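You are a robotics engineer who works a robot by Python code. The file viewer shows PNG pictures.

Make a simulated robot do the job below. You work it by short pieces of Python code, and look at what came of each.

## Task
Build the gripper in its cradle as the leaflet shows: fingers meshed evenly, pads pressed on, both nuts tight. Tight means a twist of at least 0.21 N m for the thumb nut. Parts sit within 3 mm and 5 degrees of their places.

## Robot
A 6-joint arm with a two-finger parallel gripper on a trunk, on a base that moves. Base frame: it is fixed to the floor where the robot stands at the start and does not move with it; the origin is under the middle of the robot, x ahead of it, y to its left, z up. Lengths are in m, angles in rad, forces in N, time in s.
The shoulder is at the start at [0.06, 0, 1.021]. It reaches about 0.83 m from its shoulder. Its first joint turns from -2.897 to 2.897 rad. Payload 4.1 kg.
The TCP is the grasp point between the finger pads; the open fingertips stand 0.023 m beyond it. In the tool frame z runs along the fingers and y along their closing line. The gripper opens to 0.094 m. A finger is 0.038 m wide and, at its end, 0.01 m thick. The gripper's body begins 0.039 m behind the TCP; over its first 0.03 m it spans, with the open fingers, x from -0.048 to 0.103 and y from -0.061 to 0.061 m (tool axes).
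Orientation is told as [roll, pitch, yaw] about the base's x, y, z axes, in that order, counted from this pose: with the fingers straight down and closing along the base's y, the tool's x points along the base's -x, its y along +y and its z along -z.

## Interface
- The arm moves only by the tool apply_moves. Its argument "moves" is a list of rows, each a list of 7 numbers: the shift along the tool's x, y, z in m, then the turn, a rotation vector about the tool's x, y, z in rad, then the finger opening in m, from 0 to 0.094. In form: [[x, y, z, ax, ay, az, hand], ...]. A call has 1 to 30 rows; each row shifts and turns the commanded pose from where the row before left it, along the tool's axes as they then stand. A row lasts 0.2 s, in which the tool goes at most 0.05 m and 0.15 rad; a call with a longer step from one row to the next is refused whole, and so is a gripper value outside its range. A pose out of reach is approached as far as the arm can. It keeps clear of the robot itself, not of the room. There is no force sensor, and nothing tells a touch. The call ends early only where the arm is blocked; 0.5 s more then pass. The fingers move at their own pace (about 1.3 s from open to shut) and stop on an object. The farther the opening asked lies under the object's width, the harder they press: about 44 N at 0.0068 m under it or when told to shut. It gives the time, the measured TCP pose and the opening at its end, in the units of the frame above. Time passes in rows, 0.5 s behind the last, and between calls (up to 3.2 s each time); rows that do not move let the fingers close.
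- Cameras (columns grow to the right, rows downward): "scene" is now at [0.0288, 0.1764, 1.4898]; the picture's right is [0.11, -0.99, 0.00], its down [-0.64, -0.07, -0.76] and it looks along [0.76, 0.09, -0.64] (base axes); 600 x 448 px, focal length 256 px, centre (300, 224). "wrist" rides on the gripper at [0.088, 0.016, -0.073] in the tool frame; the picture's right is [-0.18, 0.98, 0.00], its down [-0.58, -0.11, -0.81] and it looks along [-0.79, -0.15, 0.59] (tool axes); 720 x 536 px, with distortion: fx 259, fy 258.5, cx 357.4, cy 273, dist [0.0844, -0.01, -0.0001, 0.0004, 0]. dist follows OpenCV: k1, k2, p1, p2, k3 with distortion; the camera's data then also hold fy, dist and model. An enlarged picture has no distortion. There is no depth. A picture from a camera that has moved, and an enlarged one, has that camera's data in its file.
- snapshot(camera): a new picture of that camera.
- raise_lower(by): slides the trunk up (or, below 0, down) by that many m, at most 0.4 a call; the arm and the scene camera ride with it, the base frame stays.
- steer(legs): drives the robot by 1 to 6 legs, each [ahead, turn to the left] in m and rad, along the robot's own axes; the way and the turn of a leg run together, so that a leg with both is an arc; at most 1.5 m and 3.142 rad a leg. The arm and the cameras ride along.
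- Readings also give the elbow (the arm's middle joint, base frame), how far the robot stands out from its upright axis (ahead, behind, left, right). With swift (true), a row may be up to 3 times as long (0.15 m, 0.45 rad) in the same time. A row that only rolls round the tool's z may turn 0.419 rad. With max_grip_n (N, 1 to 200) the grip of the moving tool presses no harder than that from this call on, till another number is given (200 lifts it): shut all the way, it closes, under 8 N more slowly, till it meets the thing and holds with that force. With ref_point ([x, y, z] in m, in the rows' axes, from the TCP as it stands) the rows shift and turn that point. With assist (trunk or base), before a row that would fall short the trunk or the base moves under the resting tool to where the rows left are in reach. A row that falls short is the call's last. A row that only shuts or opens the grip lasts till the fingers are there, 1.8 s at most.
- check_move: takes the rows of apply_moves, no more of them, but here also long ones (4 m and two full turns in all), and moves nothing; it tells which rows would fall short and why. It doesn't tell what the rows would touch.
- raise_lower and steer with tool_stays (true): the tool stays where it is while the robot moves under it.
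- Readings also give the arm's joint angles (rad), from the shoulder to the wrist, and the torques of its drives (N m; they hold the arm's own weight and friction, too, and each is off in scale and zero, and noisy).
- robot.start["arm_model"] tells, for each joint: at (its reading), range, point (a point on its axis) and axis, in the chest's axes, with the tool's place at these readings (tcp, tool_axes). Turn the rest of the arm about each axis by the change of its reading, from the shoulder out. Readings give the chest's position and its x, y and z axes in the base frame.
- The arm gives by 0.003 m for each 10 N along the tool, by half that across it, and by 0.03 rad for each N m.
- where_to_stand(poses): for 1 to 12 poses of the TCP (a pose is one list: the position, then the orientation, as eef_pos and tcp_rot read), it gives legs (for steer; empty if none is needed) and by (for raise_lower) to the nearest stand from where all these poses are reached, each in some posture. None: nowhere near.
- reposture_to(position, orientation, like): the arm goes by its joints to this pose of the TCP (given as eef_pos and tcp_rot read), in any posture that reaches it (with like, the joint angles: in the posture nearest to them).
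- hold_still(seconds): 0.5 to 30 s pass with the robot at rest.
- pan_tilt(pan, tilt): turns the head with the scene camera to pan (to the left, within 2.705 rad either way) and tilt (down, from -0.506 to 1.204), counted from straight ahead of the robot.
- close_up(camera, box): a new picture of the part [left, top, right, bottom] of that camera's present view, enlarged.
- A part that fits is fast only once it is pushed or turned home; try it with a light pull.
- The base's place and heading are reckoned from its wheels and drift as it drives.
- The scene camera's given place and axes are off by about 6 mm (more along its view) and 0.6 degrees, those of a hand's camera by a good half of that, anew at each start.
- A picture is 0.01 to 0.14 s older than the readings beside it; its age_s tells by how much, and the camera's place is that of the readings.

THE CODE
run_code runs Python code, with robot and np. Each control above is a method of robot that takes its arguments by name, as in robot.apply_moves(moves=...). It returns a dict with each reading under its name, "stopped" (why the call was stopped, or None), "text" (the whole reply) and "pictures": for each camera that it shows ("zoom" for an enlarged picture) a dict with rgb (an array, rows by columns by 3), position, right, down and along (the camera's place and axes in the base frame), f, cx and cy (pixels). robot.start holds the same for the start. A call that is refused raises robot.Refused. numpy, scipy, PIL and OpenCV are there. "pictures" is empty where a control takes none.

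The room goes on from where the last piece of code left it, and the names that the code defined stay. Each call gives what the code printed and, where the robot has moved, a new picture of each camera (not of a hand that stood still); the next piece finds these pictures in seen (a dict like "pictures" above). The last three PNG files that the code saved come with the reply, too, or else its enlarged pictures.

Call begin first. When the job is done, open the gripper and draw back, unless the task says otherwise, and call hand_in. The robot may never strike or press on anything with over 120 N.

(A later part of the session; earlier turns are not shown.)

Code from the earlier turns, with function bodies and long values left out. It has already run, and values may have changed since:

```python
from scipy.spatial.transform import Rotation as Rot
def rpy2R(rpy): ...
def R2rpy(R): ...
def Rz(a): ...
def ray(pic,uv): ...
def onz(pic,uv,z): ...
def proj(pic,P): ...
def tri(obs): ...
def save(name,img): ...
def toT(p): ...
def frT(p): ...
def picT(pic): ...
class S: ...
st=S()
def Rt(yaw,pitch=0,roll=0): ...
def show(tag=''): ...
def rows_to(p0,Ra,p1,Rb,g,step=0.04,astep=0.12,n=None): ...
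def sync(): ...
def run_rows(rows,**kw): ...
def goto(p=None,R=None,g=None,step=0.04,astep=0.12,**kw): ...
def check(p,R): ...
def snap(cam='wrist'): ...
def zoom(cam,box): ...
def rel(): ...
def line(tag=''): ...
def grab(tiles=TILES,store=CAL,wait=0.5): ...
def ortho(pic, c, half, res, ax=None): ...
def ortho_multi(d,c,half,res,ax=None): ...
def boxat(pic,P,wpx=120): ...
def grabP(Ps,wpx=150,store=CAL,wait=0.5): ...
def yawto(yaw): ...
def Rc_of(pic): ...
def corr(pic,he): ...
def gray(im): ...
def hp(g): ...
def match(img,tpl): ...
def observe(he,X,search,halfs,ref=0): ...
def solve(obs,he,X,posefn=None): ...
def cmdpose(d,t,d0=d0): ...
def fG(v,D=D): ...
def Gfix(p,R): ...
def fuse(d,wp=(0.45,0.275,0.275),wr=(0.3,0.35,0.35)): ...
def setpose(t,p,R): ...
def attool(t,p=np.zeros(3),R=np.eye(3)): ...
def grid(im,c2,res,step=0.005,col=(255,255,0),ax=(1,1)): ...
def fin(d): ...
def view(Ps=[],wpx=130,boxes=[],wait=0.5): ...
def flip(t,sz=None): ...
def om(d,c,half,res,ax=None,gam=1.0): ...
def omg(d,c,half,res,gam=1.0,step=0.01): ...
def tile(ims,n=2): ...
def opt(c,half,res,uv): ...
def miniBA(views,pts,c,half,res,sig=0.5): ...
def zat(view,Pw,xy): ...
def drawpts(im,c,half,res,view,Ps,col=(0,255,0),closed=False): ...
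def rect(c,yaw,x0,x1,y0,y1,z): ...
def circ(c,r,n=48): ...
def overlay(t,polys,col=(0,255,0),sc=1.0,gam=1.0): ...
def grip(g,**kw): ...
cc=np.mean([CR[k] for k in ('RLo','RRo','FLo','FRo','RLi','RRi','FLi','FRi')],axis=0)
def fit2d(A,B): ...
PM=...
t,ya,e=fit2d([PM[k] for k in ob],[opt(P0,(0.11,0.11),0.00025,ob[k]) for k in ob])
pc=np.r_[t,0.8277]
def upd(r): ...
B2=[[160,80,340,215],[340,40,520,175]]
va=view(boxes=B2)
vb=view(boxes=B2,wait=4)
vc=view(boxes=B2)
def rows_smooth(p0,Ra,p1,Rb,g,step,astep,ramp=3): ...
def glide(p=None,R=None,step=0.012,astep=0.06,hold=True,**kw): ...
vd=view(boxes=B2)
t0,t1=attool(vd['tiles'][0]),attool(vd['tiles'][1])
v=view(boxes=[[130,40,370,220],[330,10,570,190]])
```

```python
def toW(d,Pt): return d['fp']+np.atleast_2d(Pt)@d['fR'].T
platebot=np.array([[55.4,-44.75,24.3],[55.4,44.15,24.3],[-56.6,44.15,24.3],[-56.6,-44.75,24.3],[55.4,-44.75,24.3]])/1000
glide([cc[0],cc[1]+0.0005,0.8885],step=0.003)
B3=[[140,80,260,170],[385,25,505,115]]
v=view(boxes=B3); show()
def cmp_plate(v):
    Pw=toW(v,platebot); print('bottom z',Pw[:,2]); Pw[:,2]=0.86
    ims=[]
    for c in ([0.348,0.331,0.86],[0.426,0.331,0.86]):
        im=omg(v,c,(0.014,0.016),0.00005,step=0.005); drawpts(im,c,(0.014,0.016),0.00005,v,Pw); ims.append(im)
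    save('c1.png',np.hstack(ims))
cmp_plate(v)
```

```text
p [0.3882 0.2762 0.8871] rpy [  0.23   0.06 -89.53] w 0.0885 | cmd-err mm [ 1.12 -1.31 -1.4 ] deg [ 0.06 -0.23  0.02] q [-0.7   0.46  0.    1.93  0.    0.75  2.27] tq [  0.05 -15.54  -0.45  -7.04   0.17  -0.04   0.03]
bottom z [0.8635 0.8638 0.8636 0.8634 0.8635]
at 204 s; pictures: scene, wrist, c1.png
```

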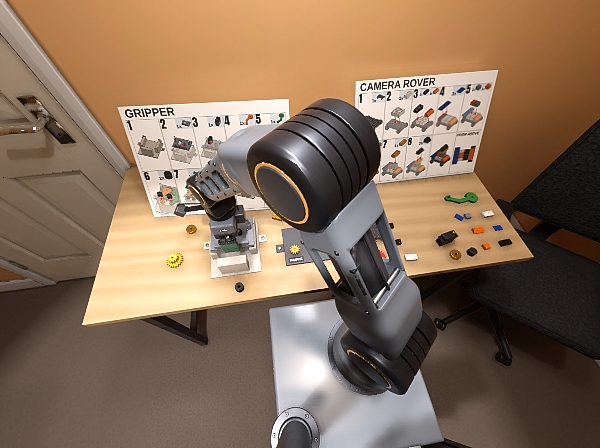

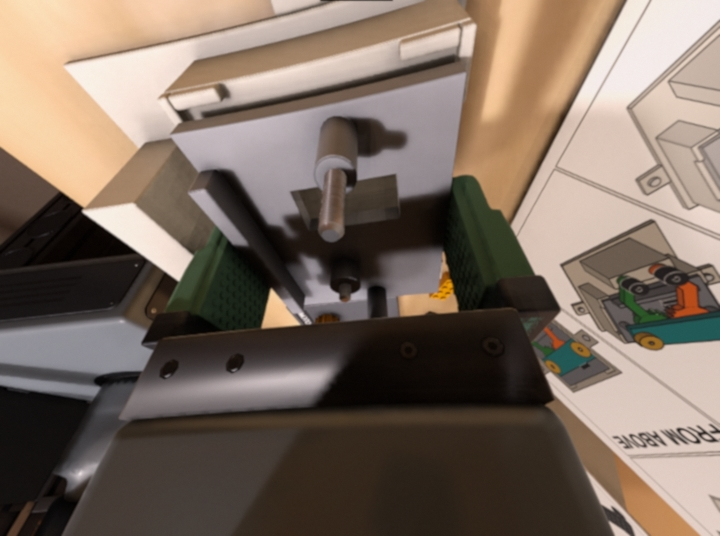

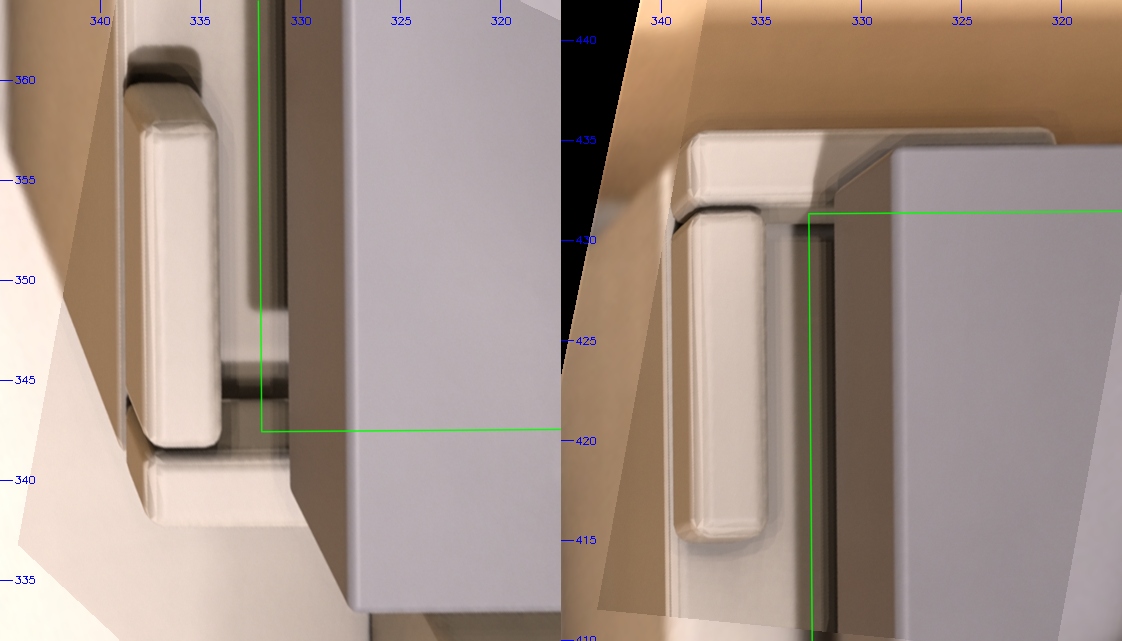

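```python
glide(st.cp+[-0.0003,0.0015,-0.002],step=0.002)
v=view(boxes=B3); show(); cmp_plate(v)
```

```text
p [0.3863 0.2786 0.8859] rpy [  0.23   0.06 -89.53] w 0.0885 | cmd-err mm [-0.48 -0.38 -0.6 ] deg [ 0.06 -0.23  0.02] q [-0.71  0.46  0.    1.93  0.    0.75  2.27] tq [ -0.28 -15.16  -0.36  -6.82   0.15  -0.11  -0.01]
bottom z [0.8621 0.8623 0.8622 0.862  0.8621]
at 206 s; pictures: scene, wrist, c1.png
```

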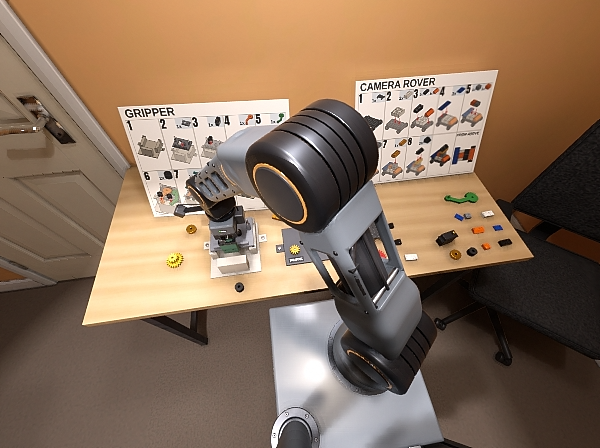

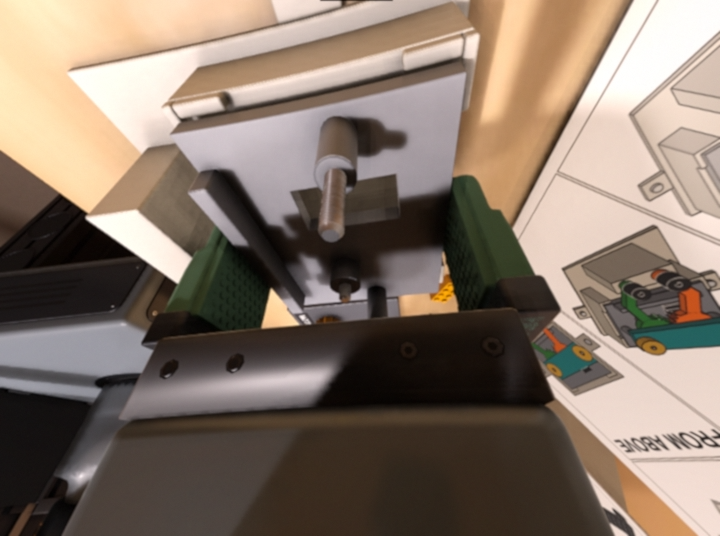

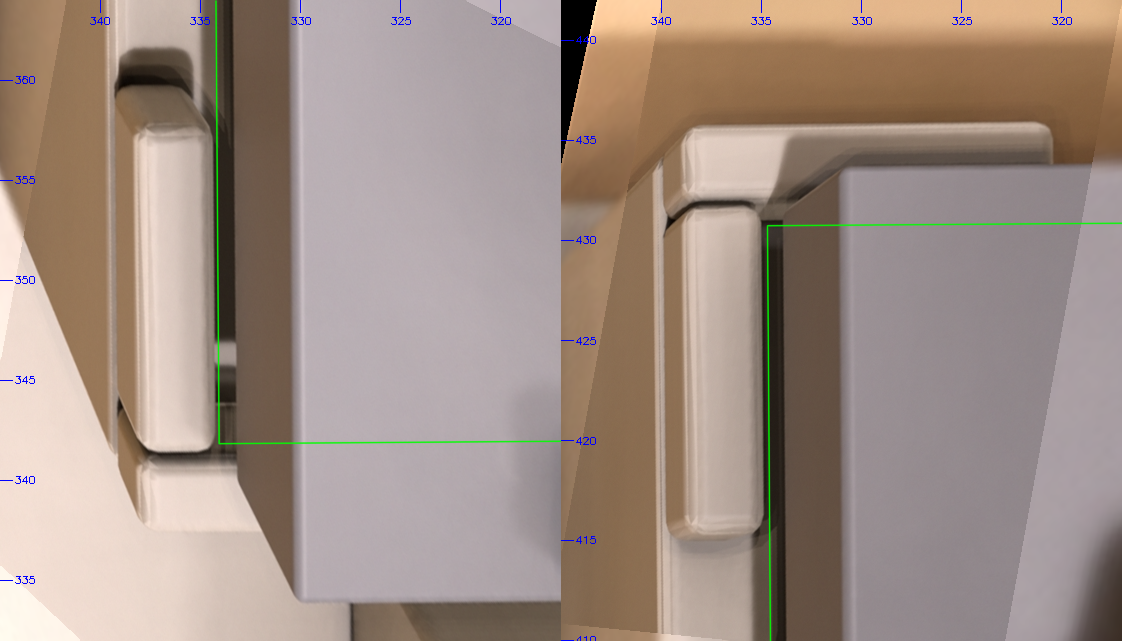

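```python
vs=[]
for dz in (0.003,0.002):
    glide(st.cp+[0.0001,-0.0001,-dz],step=0.0015)
    v=view(boxes=B3); show(); vs.append(v)
save('c1.png',tile([x['T'][k]['rgb'] for x in vs for k in (0,1)]))
```

```text
p [0.3858 0.2789 0.8838] rpy [ -0.11   0.29 -89.64] w 0.0885 | cmd-err mm [-1.13 -0.05  0.3 ] deg [ 0.29  0.12 -0.09] q [-0.71  0.47  0.    1.92  0.01  0.75  2.26] tq [ -0.58 -13.67  -0.55  -6.29   0.25   0.02  -0.02]
 p [0.3859 0.2791 0.8835] rpy [ -0.11   0.63 -89.41] w 0.0885 | cmd-err mm [-1.11  0.33  2.  ] deg [0.63 0.12 0.14] q [-0.7   0.47  0.    1.93  0.01  0.74  2.26] tq [ -0.52 -11.68  -0.12  -5.23   0.13  -0.08   0.05]
at 209 s; pictures: scene, wrist, c1.png
```

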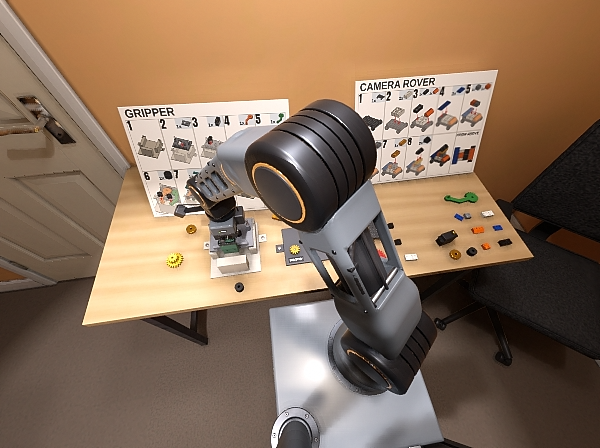

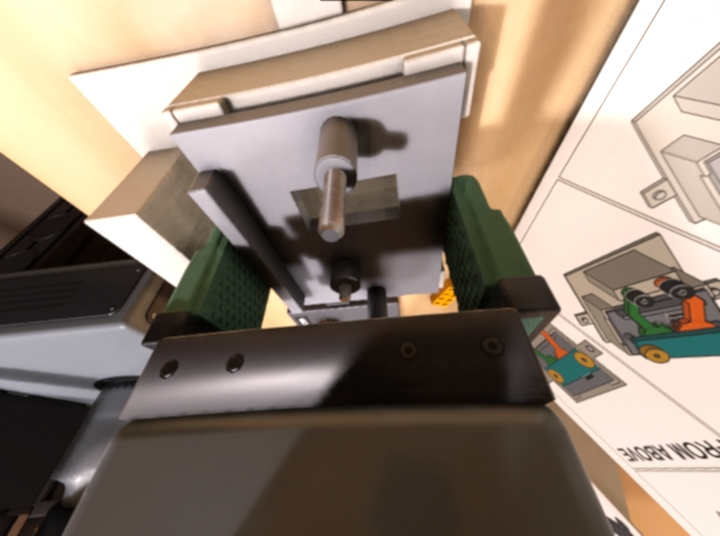

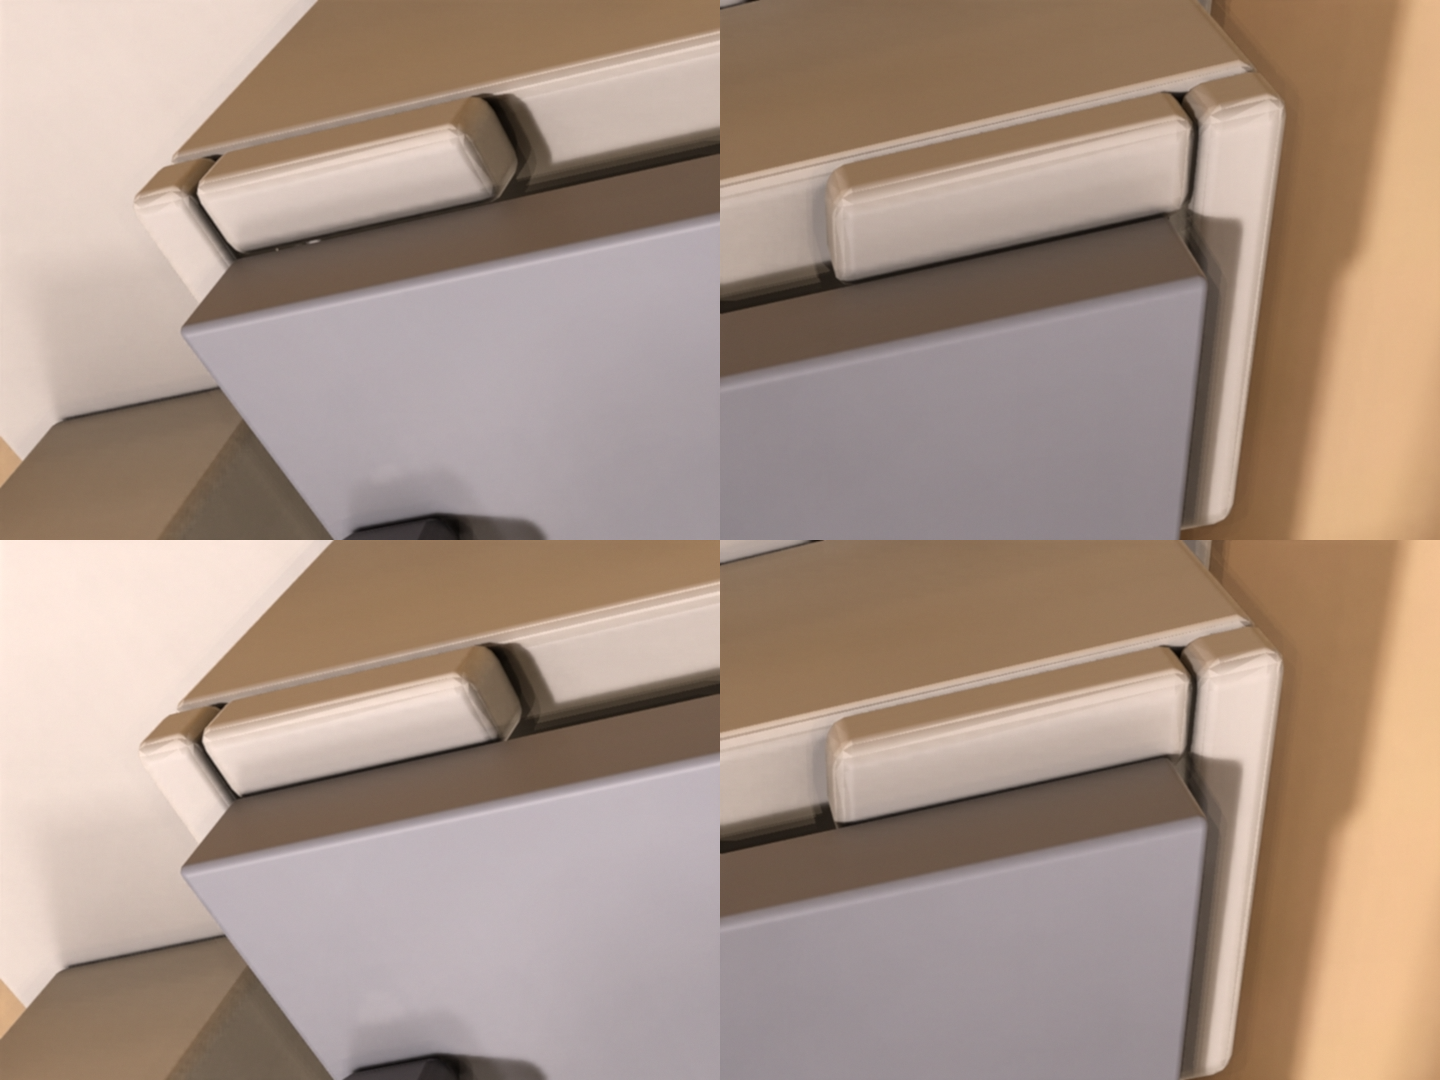

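```python
glide(st.cp+[0,0,0.004],step=0.002)
glide(st.cp+[0.0007,-0.0004,0],step=0.002)
vs=[view(boxes=B3)]; show()
glide(st.cp+[0,0,-0.003],step=0.001)
v=view(boxes=B3); show(); vs.append(v)
save('c1.png',tile([x['T'][k]['rgb'] for x in vs for k in (0,1)]))
```

```text
p [0.3884 0.2796 0.8841] rpy [ -0.11   0.11 -89.53] w 0.0885 | cmd-err mm [ 0.67  1.2  -1.4 ] deg [0.11 0.12 0.02] q [-0.71  0.47  0.    1.92 -0.    0.75  2.27] tq [ -0.12 -15.2   -0.65  -6.94   0.15  -0.06  -0.01]
 p [0.3884 0.28   0.8839] rpy [  0.     0.17 -89.53] w 0.0885 | cmd-err mm [0.73 1.61 1.4 ] deg [0.17 0.   0.02] q [-0.71  0.47  0.    1.92  0.    0.75  2.27] tq [ -0.54 -12.08  -0.6   -5.49   0.01  -0.29   0.17]
at 213 s; pictures: scene, wrist, c1.png
```

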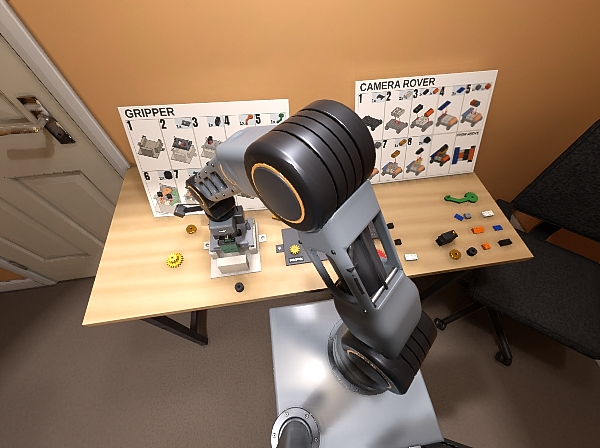

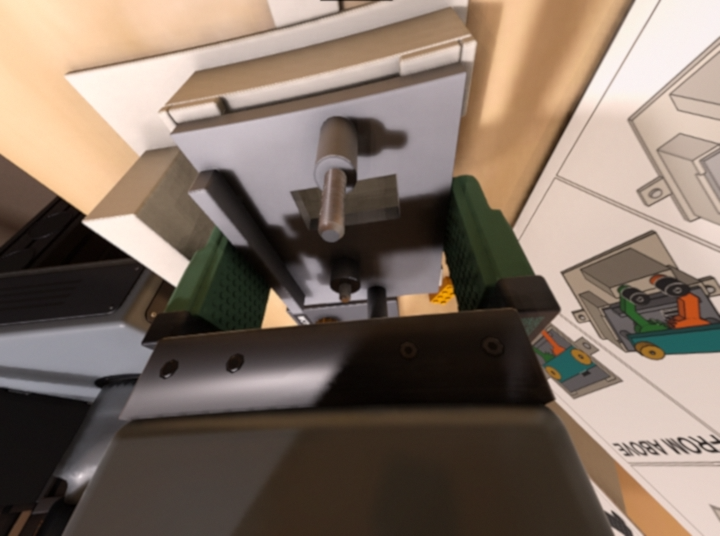

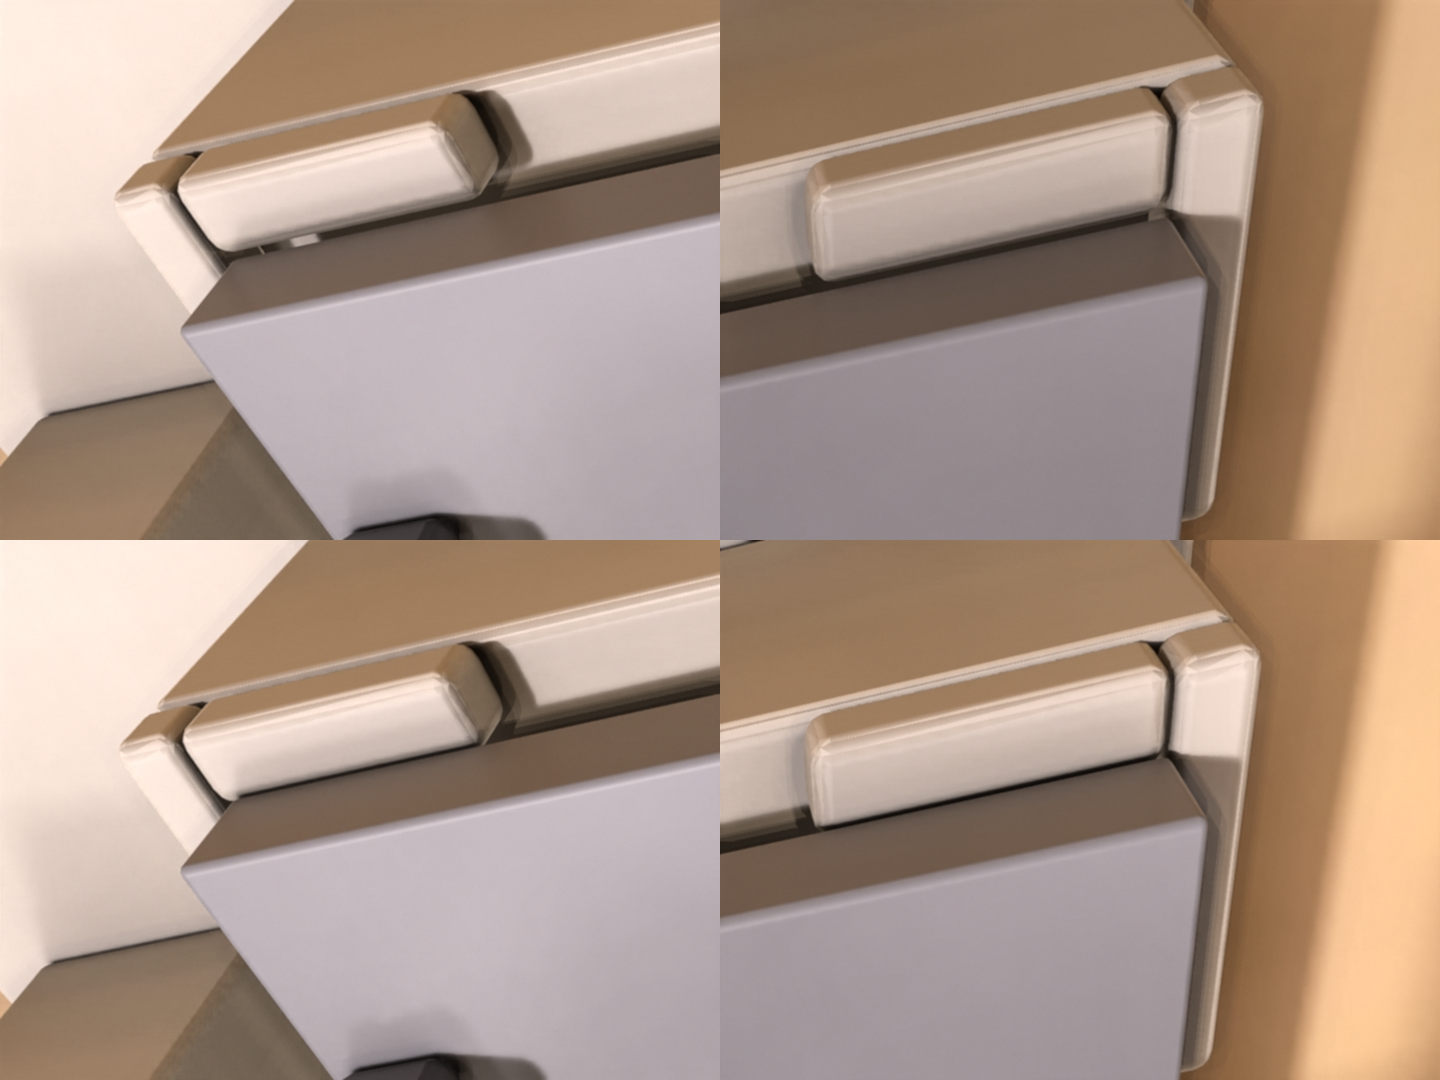

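```python
def tq(n=4):
    a=[st.tq.copy()]
    for i in range(n-1): upd(robot.hold_still(seconds=0.5)); a.append(st.tq.copy())
    return np.mean(a,0).round(2)
glide(st.cp+[0,0,0.0013],step=0.002); show()
glide(st.cp+[-0.0004,-0.0008,0],step=0.0004); 
vs=[view(boxes=B3)]; show(); print(tq())
save('c1.png',tile([x['T'][k]['rgb'] for x in vs for k in (0,1)]))
```

```text
p [0.3884 0.2797 0.8839] rpy [  0.     0.   -89.64] w 0.0885 | cmd-err mm [0.71 1.29 0.1 ] deg [ 0.    0.   -0.09] q [-0.71  0.47  0.    1.92  0.    0.75  2.27] tq [  0.33 -14.3   -0.38  -5.7    0.16   0.08  -0.13]
 p [0.3884 0.2792 0.8836] rpy [  0.17  -0.06 -89.53] w 0.0885 | cmd-err mm [ 1.1   1.55 -0.2 ] deg [-0.06 -0.17  0.02] q [-0.71  0.47  0.    1.92 -0.    0.74  2.27] tq [ -0.27 -13.76  -0.22  -5.84   0.16   0.17   0.04]
[ -0.31 -13.52  -0.51  -5.69   0.18   0.15  -0.  ]
at 217 s; pictures: scene, wrist, c1.png
```

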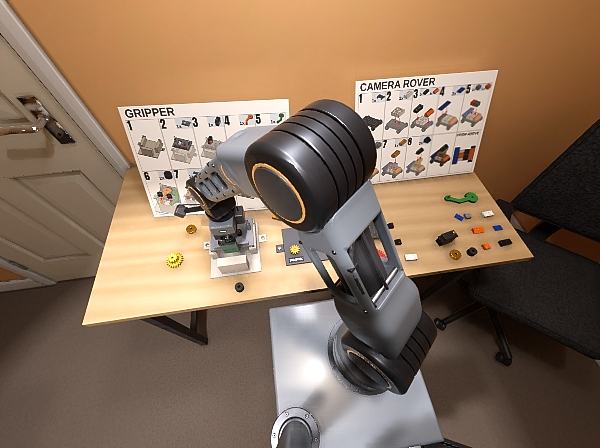

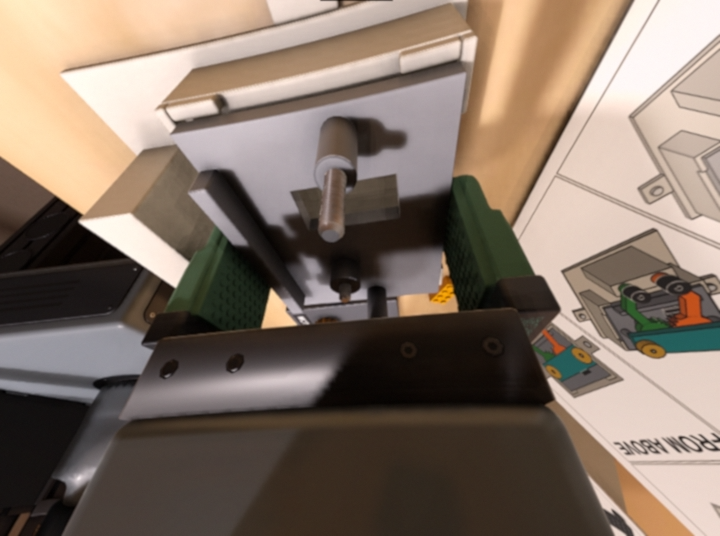

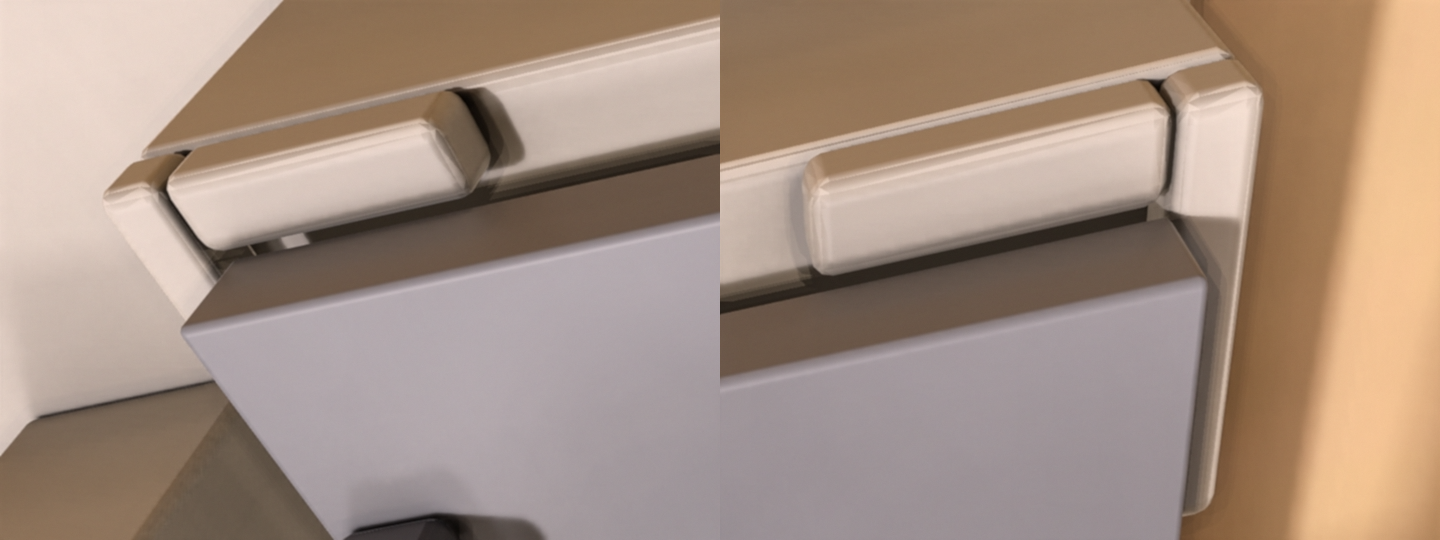

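```python
for i in range(4):
    glide(st.cp+[-0.00025,0,0],step=0.0004); t_=tq(3); print(t_,((st.p-st.cp)*1000).round(1))
    if t_[1]<-14.8: break
vs=[view(boxes=B3)]; show()
save('c1.png',tile([x['T'][k]['rgb'] for x in vs for k in (0,1)]))
```

```text
[  0.06 -13.33  -0.46  -5.6    0.2    0.11  -0.02] [ 1.3  0.4 -0.4]
[ -0.24 -15.33  -0.3   -6.69   0.14  -0.08  -0.01] [ 1.1  0.8 -1.8]
 p [0.3879 0.2784 0.8819] rpy [ -0.06  -0.17 -89.58] w 0.0885 | cmd-err mm [ 1.06  0.8  -1.9 ] deg [-0.17  0.06 -0.03] q [-0.71  0.47  0.    1.93 -0.    0.74  2.27] tq [ -0.1  -15.34  -0.55  -6.71   0.17  -0.05   0.02]
at 221 s; pictures: scene, wrist, c1.png
```

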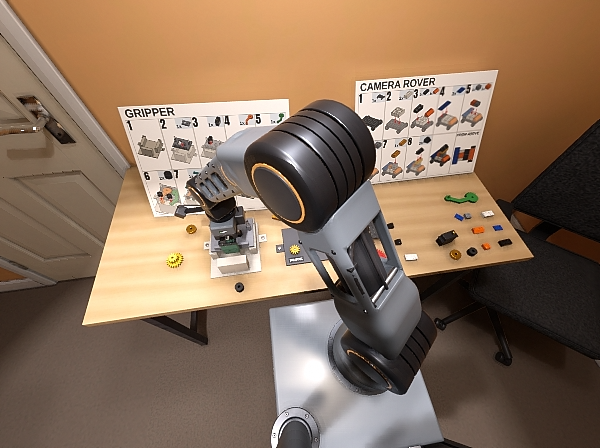

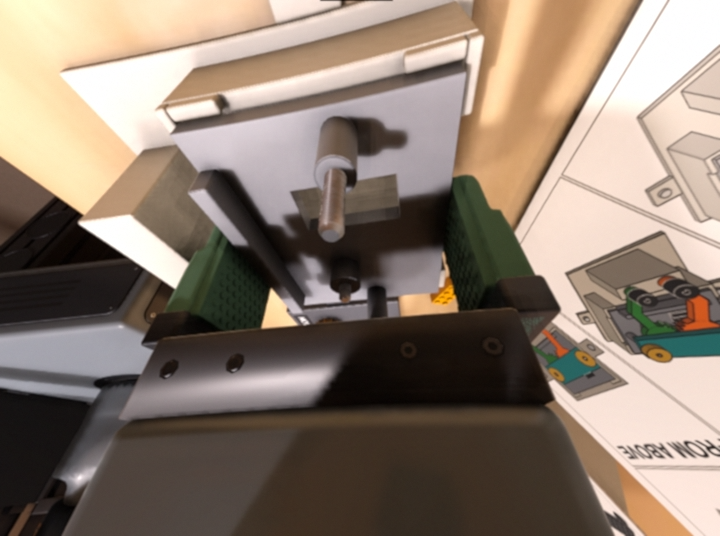

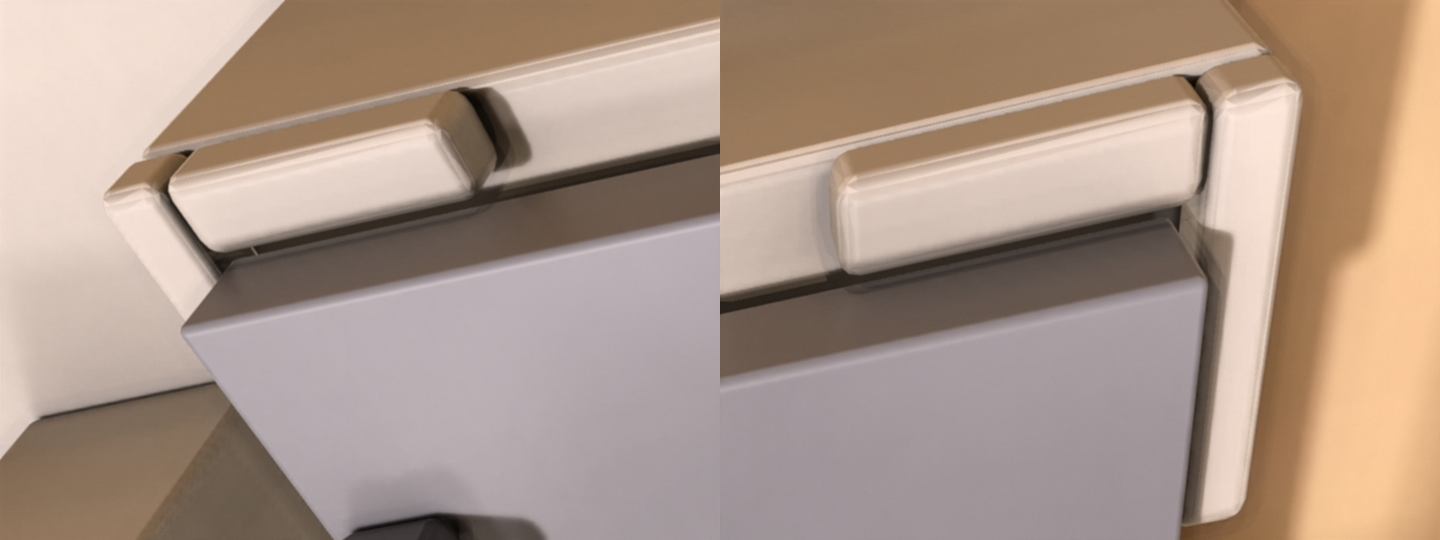

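```python
for i in range(6):
    glide(st.cp+[0,0,-0.001],step=0.001); t_=tq(3); print(st.cp[2].round(4),t_,((st.p-st.cp)*1000).round(1),np.degrees(Rot.from_matrix(st.R@st.cR.T).as_rotvec()).round(2))
    if t_[1]>-13.5: break
vs=[view(boxes=B3)]; show()
save('c1.png',tile([x['T'][k]['rgb'] for x in vs for k in (0,1)]))
```

```text
0.8828 [ -0.02 -15.57  -0.5   -6.97   0.08  -0.13  -0.03] [ 0.2  0.8 -0.6] [-0.    0.17 -0.15]
0.8818 [ -0.29 -15.38  -0.58  -6.82   0.16  -0.06  -0.01] [0.1 0.6 0.3] [-0.12  0.17 -0.03]
0.8808 [ -0.19 -15.31  -0.52  -6.77   0.06   0.01  -0.03] [ 0.4 -0.  -0.9] [-0.17  0.17 -0.09]
0.8798 [ -0.27 -15.21  -0.27  -6.52   0.16  -0.06  -0.01] [ 0.4  0.2 -0.5] [-0.23  0.11  0.02]
0.8788 [ -0.31 -13.72  -0.39  -5.86   0.11  -0.08   0.01] [0.4 0.3 0.5] [-0.12  0.11  0.02]
0.8778 [  0.25 -12.7   -0.5   -4.64   0.07  -0.12  -0.06] [ 0.4 -0.1  1.5] [ 0.06  0.17 -0.03]
 p [0.3871 0.2775 0.8793] rpy [ -0.17   0.06 -89.58] w 0.0885 | cmd-err mm [ 0.35 -0.09  1.5 ] deg [ 0.06  0.17 -0.03] q [-0.7   0.48  0.    1.93  0.    0.74  2.27] tq [  0.07 -12.32  -0.46  -5.15   0.14   0.07  -0.14]
at 233 s; pictures: scene, wrist, c1.png
```

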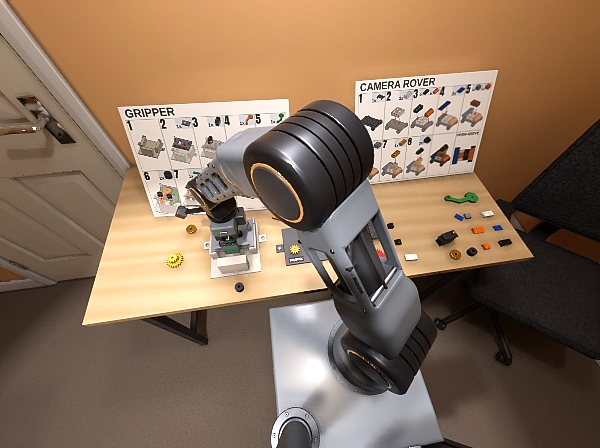

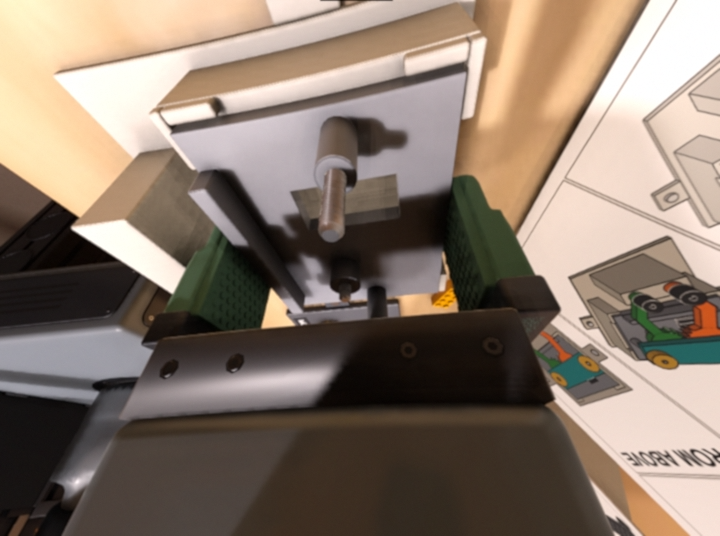

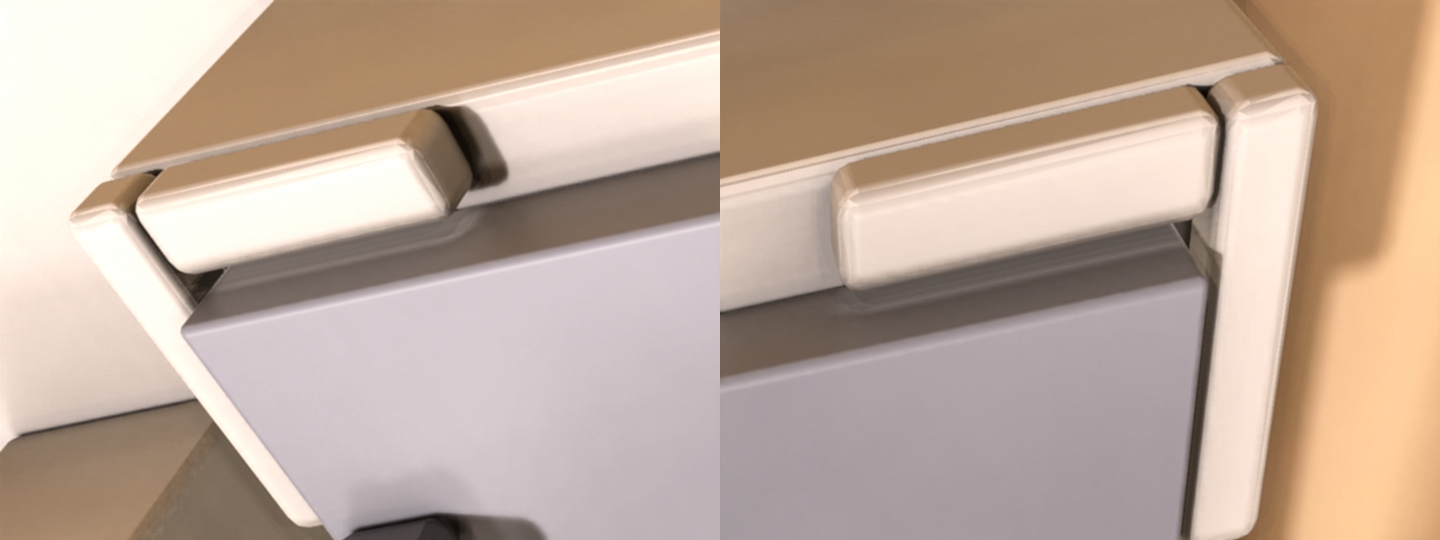

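```python
glide(st.cp+[0,0,0.002],step=0.002)
grip(0.094); print(st.w)
glide(st.cp+[0,0,0.03],step=0.006,hold=False)
goto([cc[0],cc[1],0.965])
QV=[]
Q0=np.array([0.387,0.277,0.863])
for (x,y,z,yaw) in [(0.387,0.277,0.965,-90),(0.385,0.285,0.965,0),(0.385,0.29,0.965,90)]:
    yawto(yaw); goto([x,y,z],Rt(yaw))
    QV.append(view(boxes=[[170,0,370,150],[350,0,550,150],[250,110,450,260]]))
    print(((QV[-1]['fp']-st.cp)*1000).round(1))
save('c1.png',tile([omg(d,Q0,(0.07,0.06),0.00017,gam=1.0) for d in QV]))
```

```text
0.094
[ 0.6  0.9 -0.7]
[ 0.1  0.  -0.4]
[ 0.3  0.5 -0.6]
at 247 s; pictures: scene, wrist, c1.png
```

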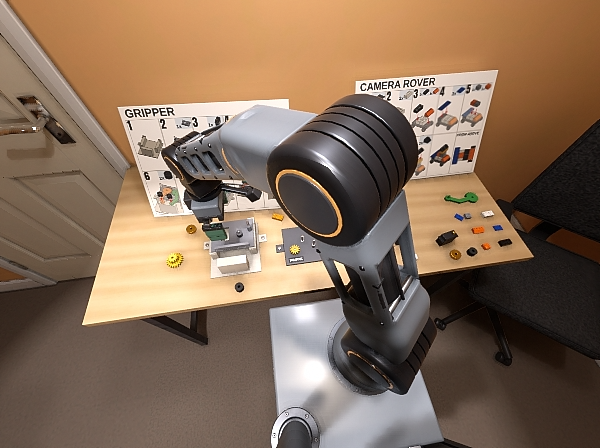

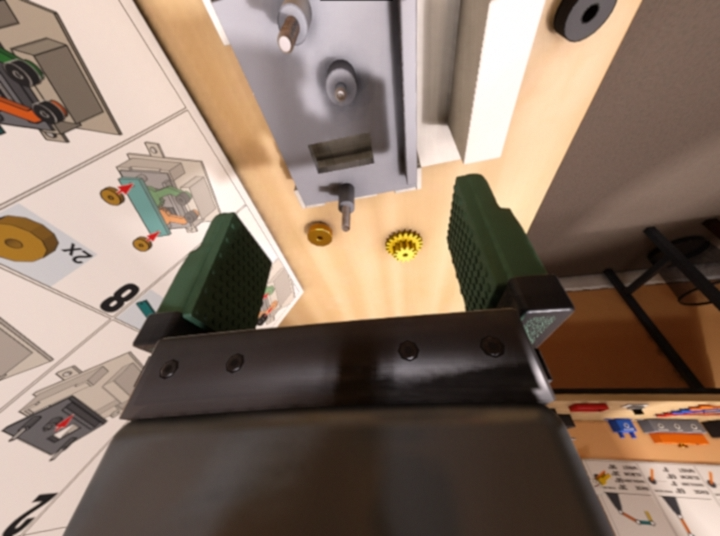

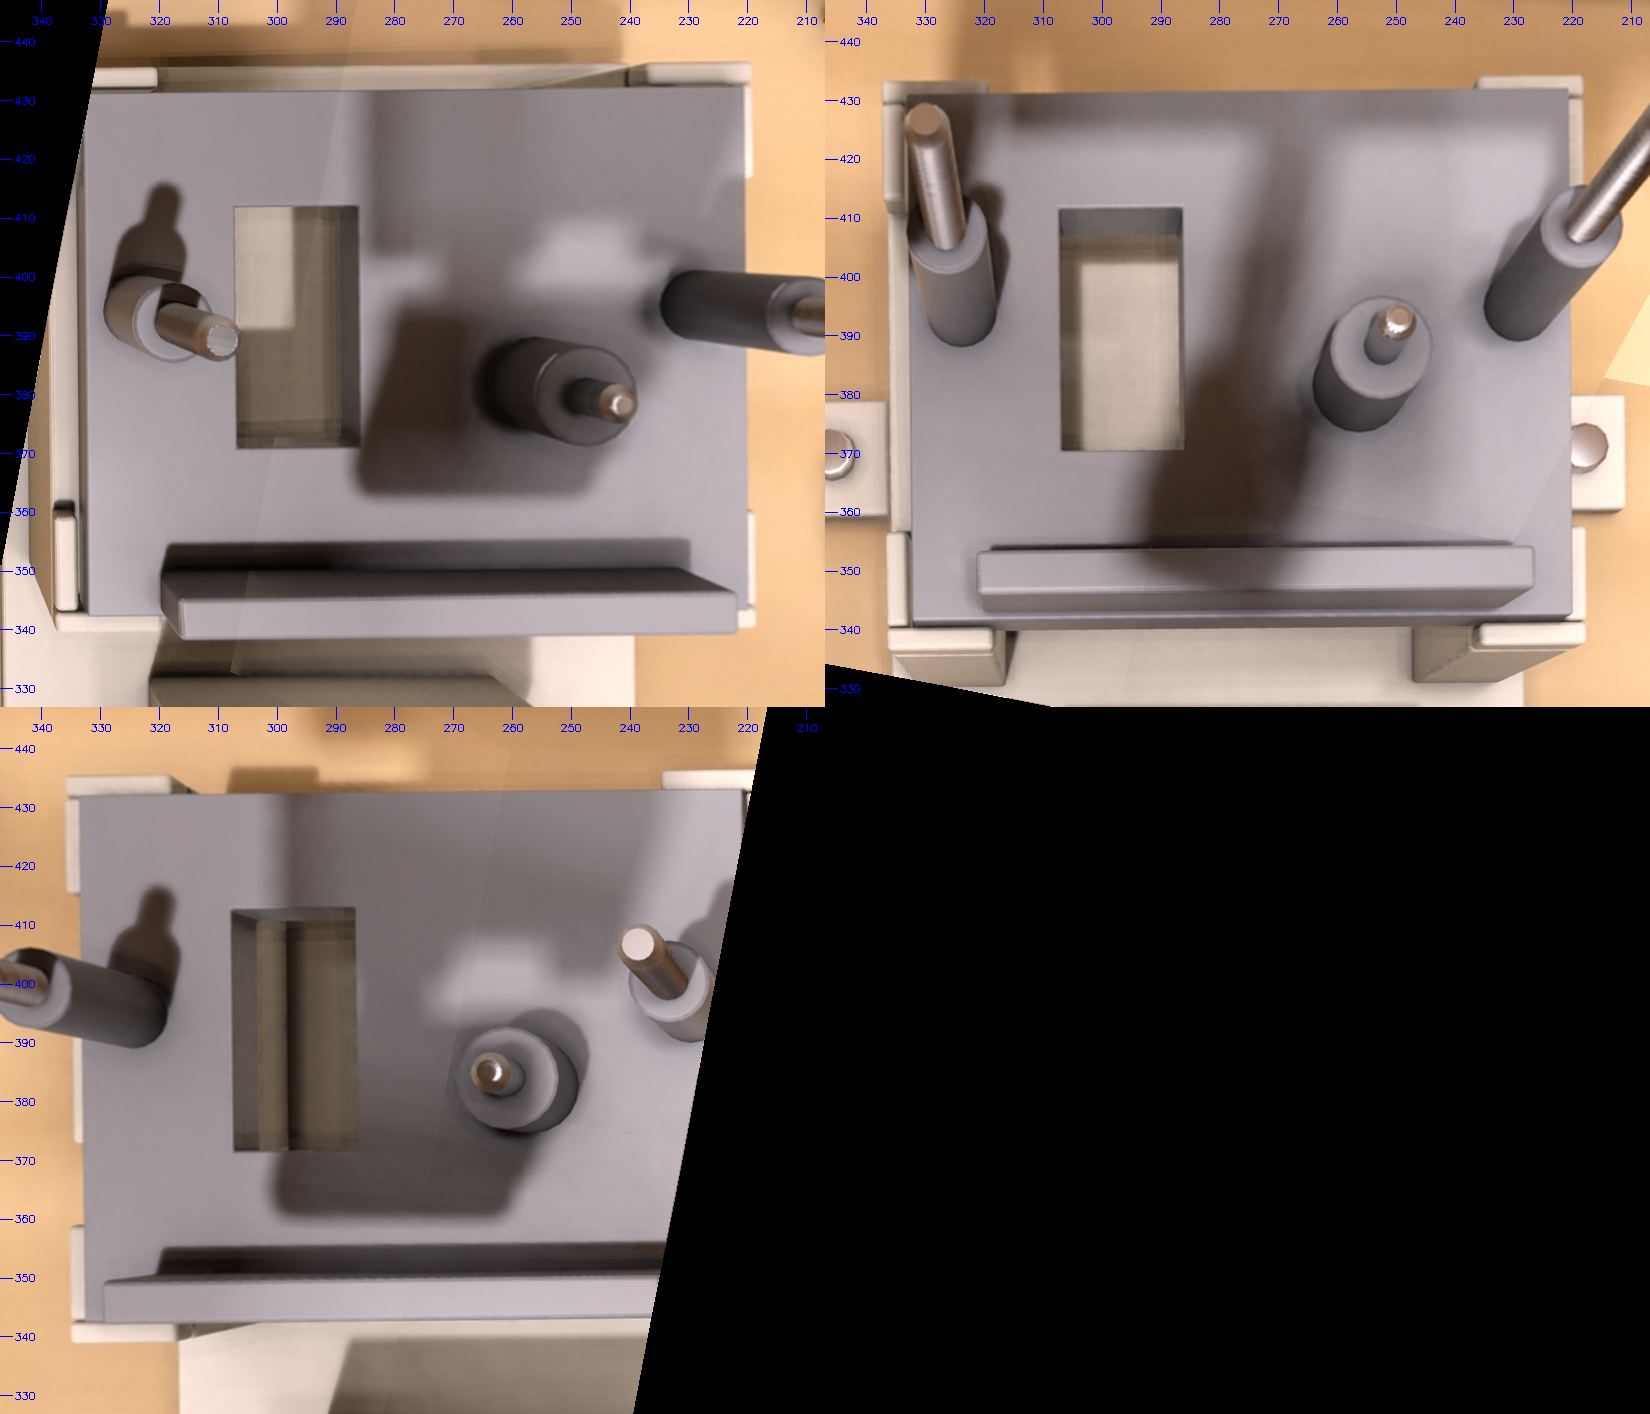

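```python
pts=dict(h2=[(234,207),(233,207),(231,202)],h1=[(359,206),(358,206),(355,200)],h4=[(360,447),(360,450),(358,443)],h3=[(236,448),(236,451),(234,444)],
A=[(743,85),(743,88),(742,81)],B=[None,(82,95),(79,89)],C=[(88,615),(87,621),(84,614)],sL=[(222,340),(101,121),None],pin=[(622,404),(573,319),(489,364)],
oL=[(173,322),(123,233),(30,281)],oR=[(806,316),(756,226),(669,273)],boss=[(586,395),(556,345),(508,371)])
Q=miniBA(QV,pts,Q0,(0.07,0.06),0.00017)
t,qy,e=fit2d([PM[k] for k in ('A','B','C','h1','h2','h3','h4')],[Q[k] for k in ('A','B','C','h1','h2','h3','h4')]); print(t,np.degrees(qy),e)
qc=np.r_[t,0.863]
for k,v_ in Q.items(): print(k,(Rz(-qy)@(v_-qc)*1000).round(1))
yawto(0); goto([0.36,0.0,1.0],Rt(0))
S0=np.array([0.30,-0.315,0.858])
SV=[]
for (x,y,z,yaw) in [(0.30,-0.315,0.95,0),(0.30,-0.315,0.95,-90),(0.30,-0.315,0.95,-180),(0.30,-0.315,0.95,80)]:
    yawto(yaw); goto([x,y,z],Rt(yaw))
    SV.append(view([S0-[0,0,0.01]],wpx=200))
    print(((SV[-1]['fp']-st.cp)*1000).round(1))
save('c1.png',tile([omg(d,S0,(0.05,0.05),0.00014,gam=0.6) for d in SV]))
```

```text
view offsets [[0.04, 0.12, 0.24], [0.46, -0.01, 0.08], [-0.59, -0.11, -0.36]]
h2 [411.9 307.4 863.3] [0.09, 0.17, 0.11]
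h1 [412.1 286.2 863.5] [0.11, 0.05, 0.07]
h4 [371.  285.9 863. ] [0.02, 0.05, 0.06]
h3 [370.9 306.9 863. ] [0.04, 0.03, 0.06]
A [432.6 220.7 863. ] [0.08, 0.02, 0.07]
B [431.1 333.  863.3] [0.06, 0.06]
C [342.1 332.2 862.9] [0.28, 0.17, 0.14]
sL [394.1 323.7 906.5] [0.03, 0.03]
pin [382.  256.3 883.5] [0.04, 0.08, 0.08]
oL [394.2 323.7 884.6] [0.12, 0.2, 0.18]
oR [395.3 229.3 884.3] [0.11, 0.02, 0.14]
boss [382.  256.3 875.7] [0.06, 0.21, 0.17]
[0.3872 0.2764] 0.6098971770834155 [0.3431 0.1096 0.2848 0.3032 0.1836 0.2476 0.3266]
h2 [25.1 30.7  0.3]
h1 [25.   9.5  0.5]
h4 [-16.    9.6   0. ]
h3 [-16.   30.7  -0. ]
A [ 44.8 -56.2   0. ]
B [44.5 56.1  0.3]
C [-44.5  56.3  -0.1]
sL [ 7.5 47.2 43.5]
pin [ -5.4 -20.1  20.5]
oL [ 7.5 47.2 21.6]
oR [  7.6 -47.2  21.3]
boss [ -5.4 -20.1  12.7]
[-0.4 -0.3 -1.2]
[ 0.7 -0.1 -0.7]
[ 0.2  0.2 -1. ]
[ 0.6  0.  -0.3]
at 270 s; pictures: scene, wrist, c1.png
```

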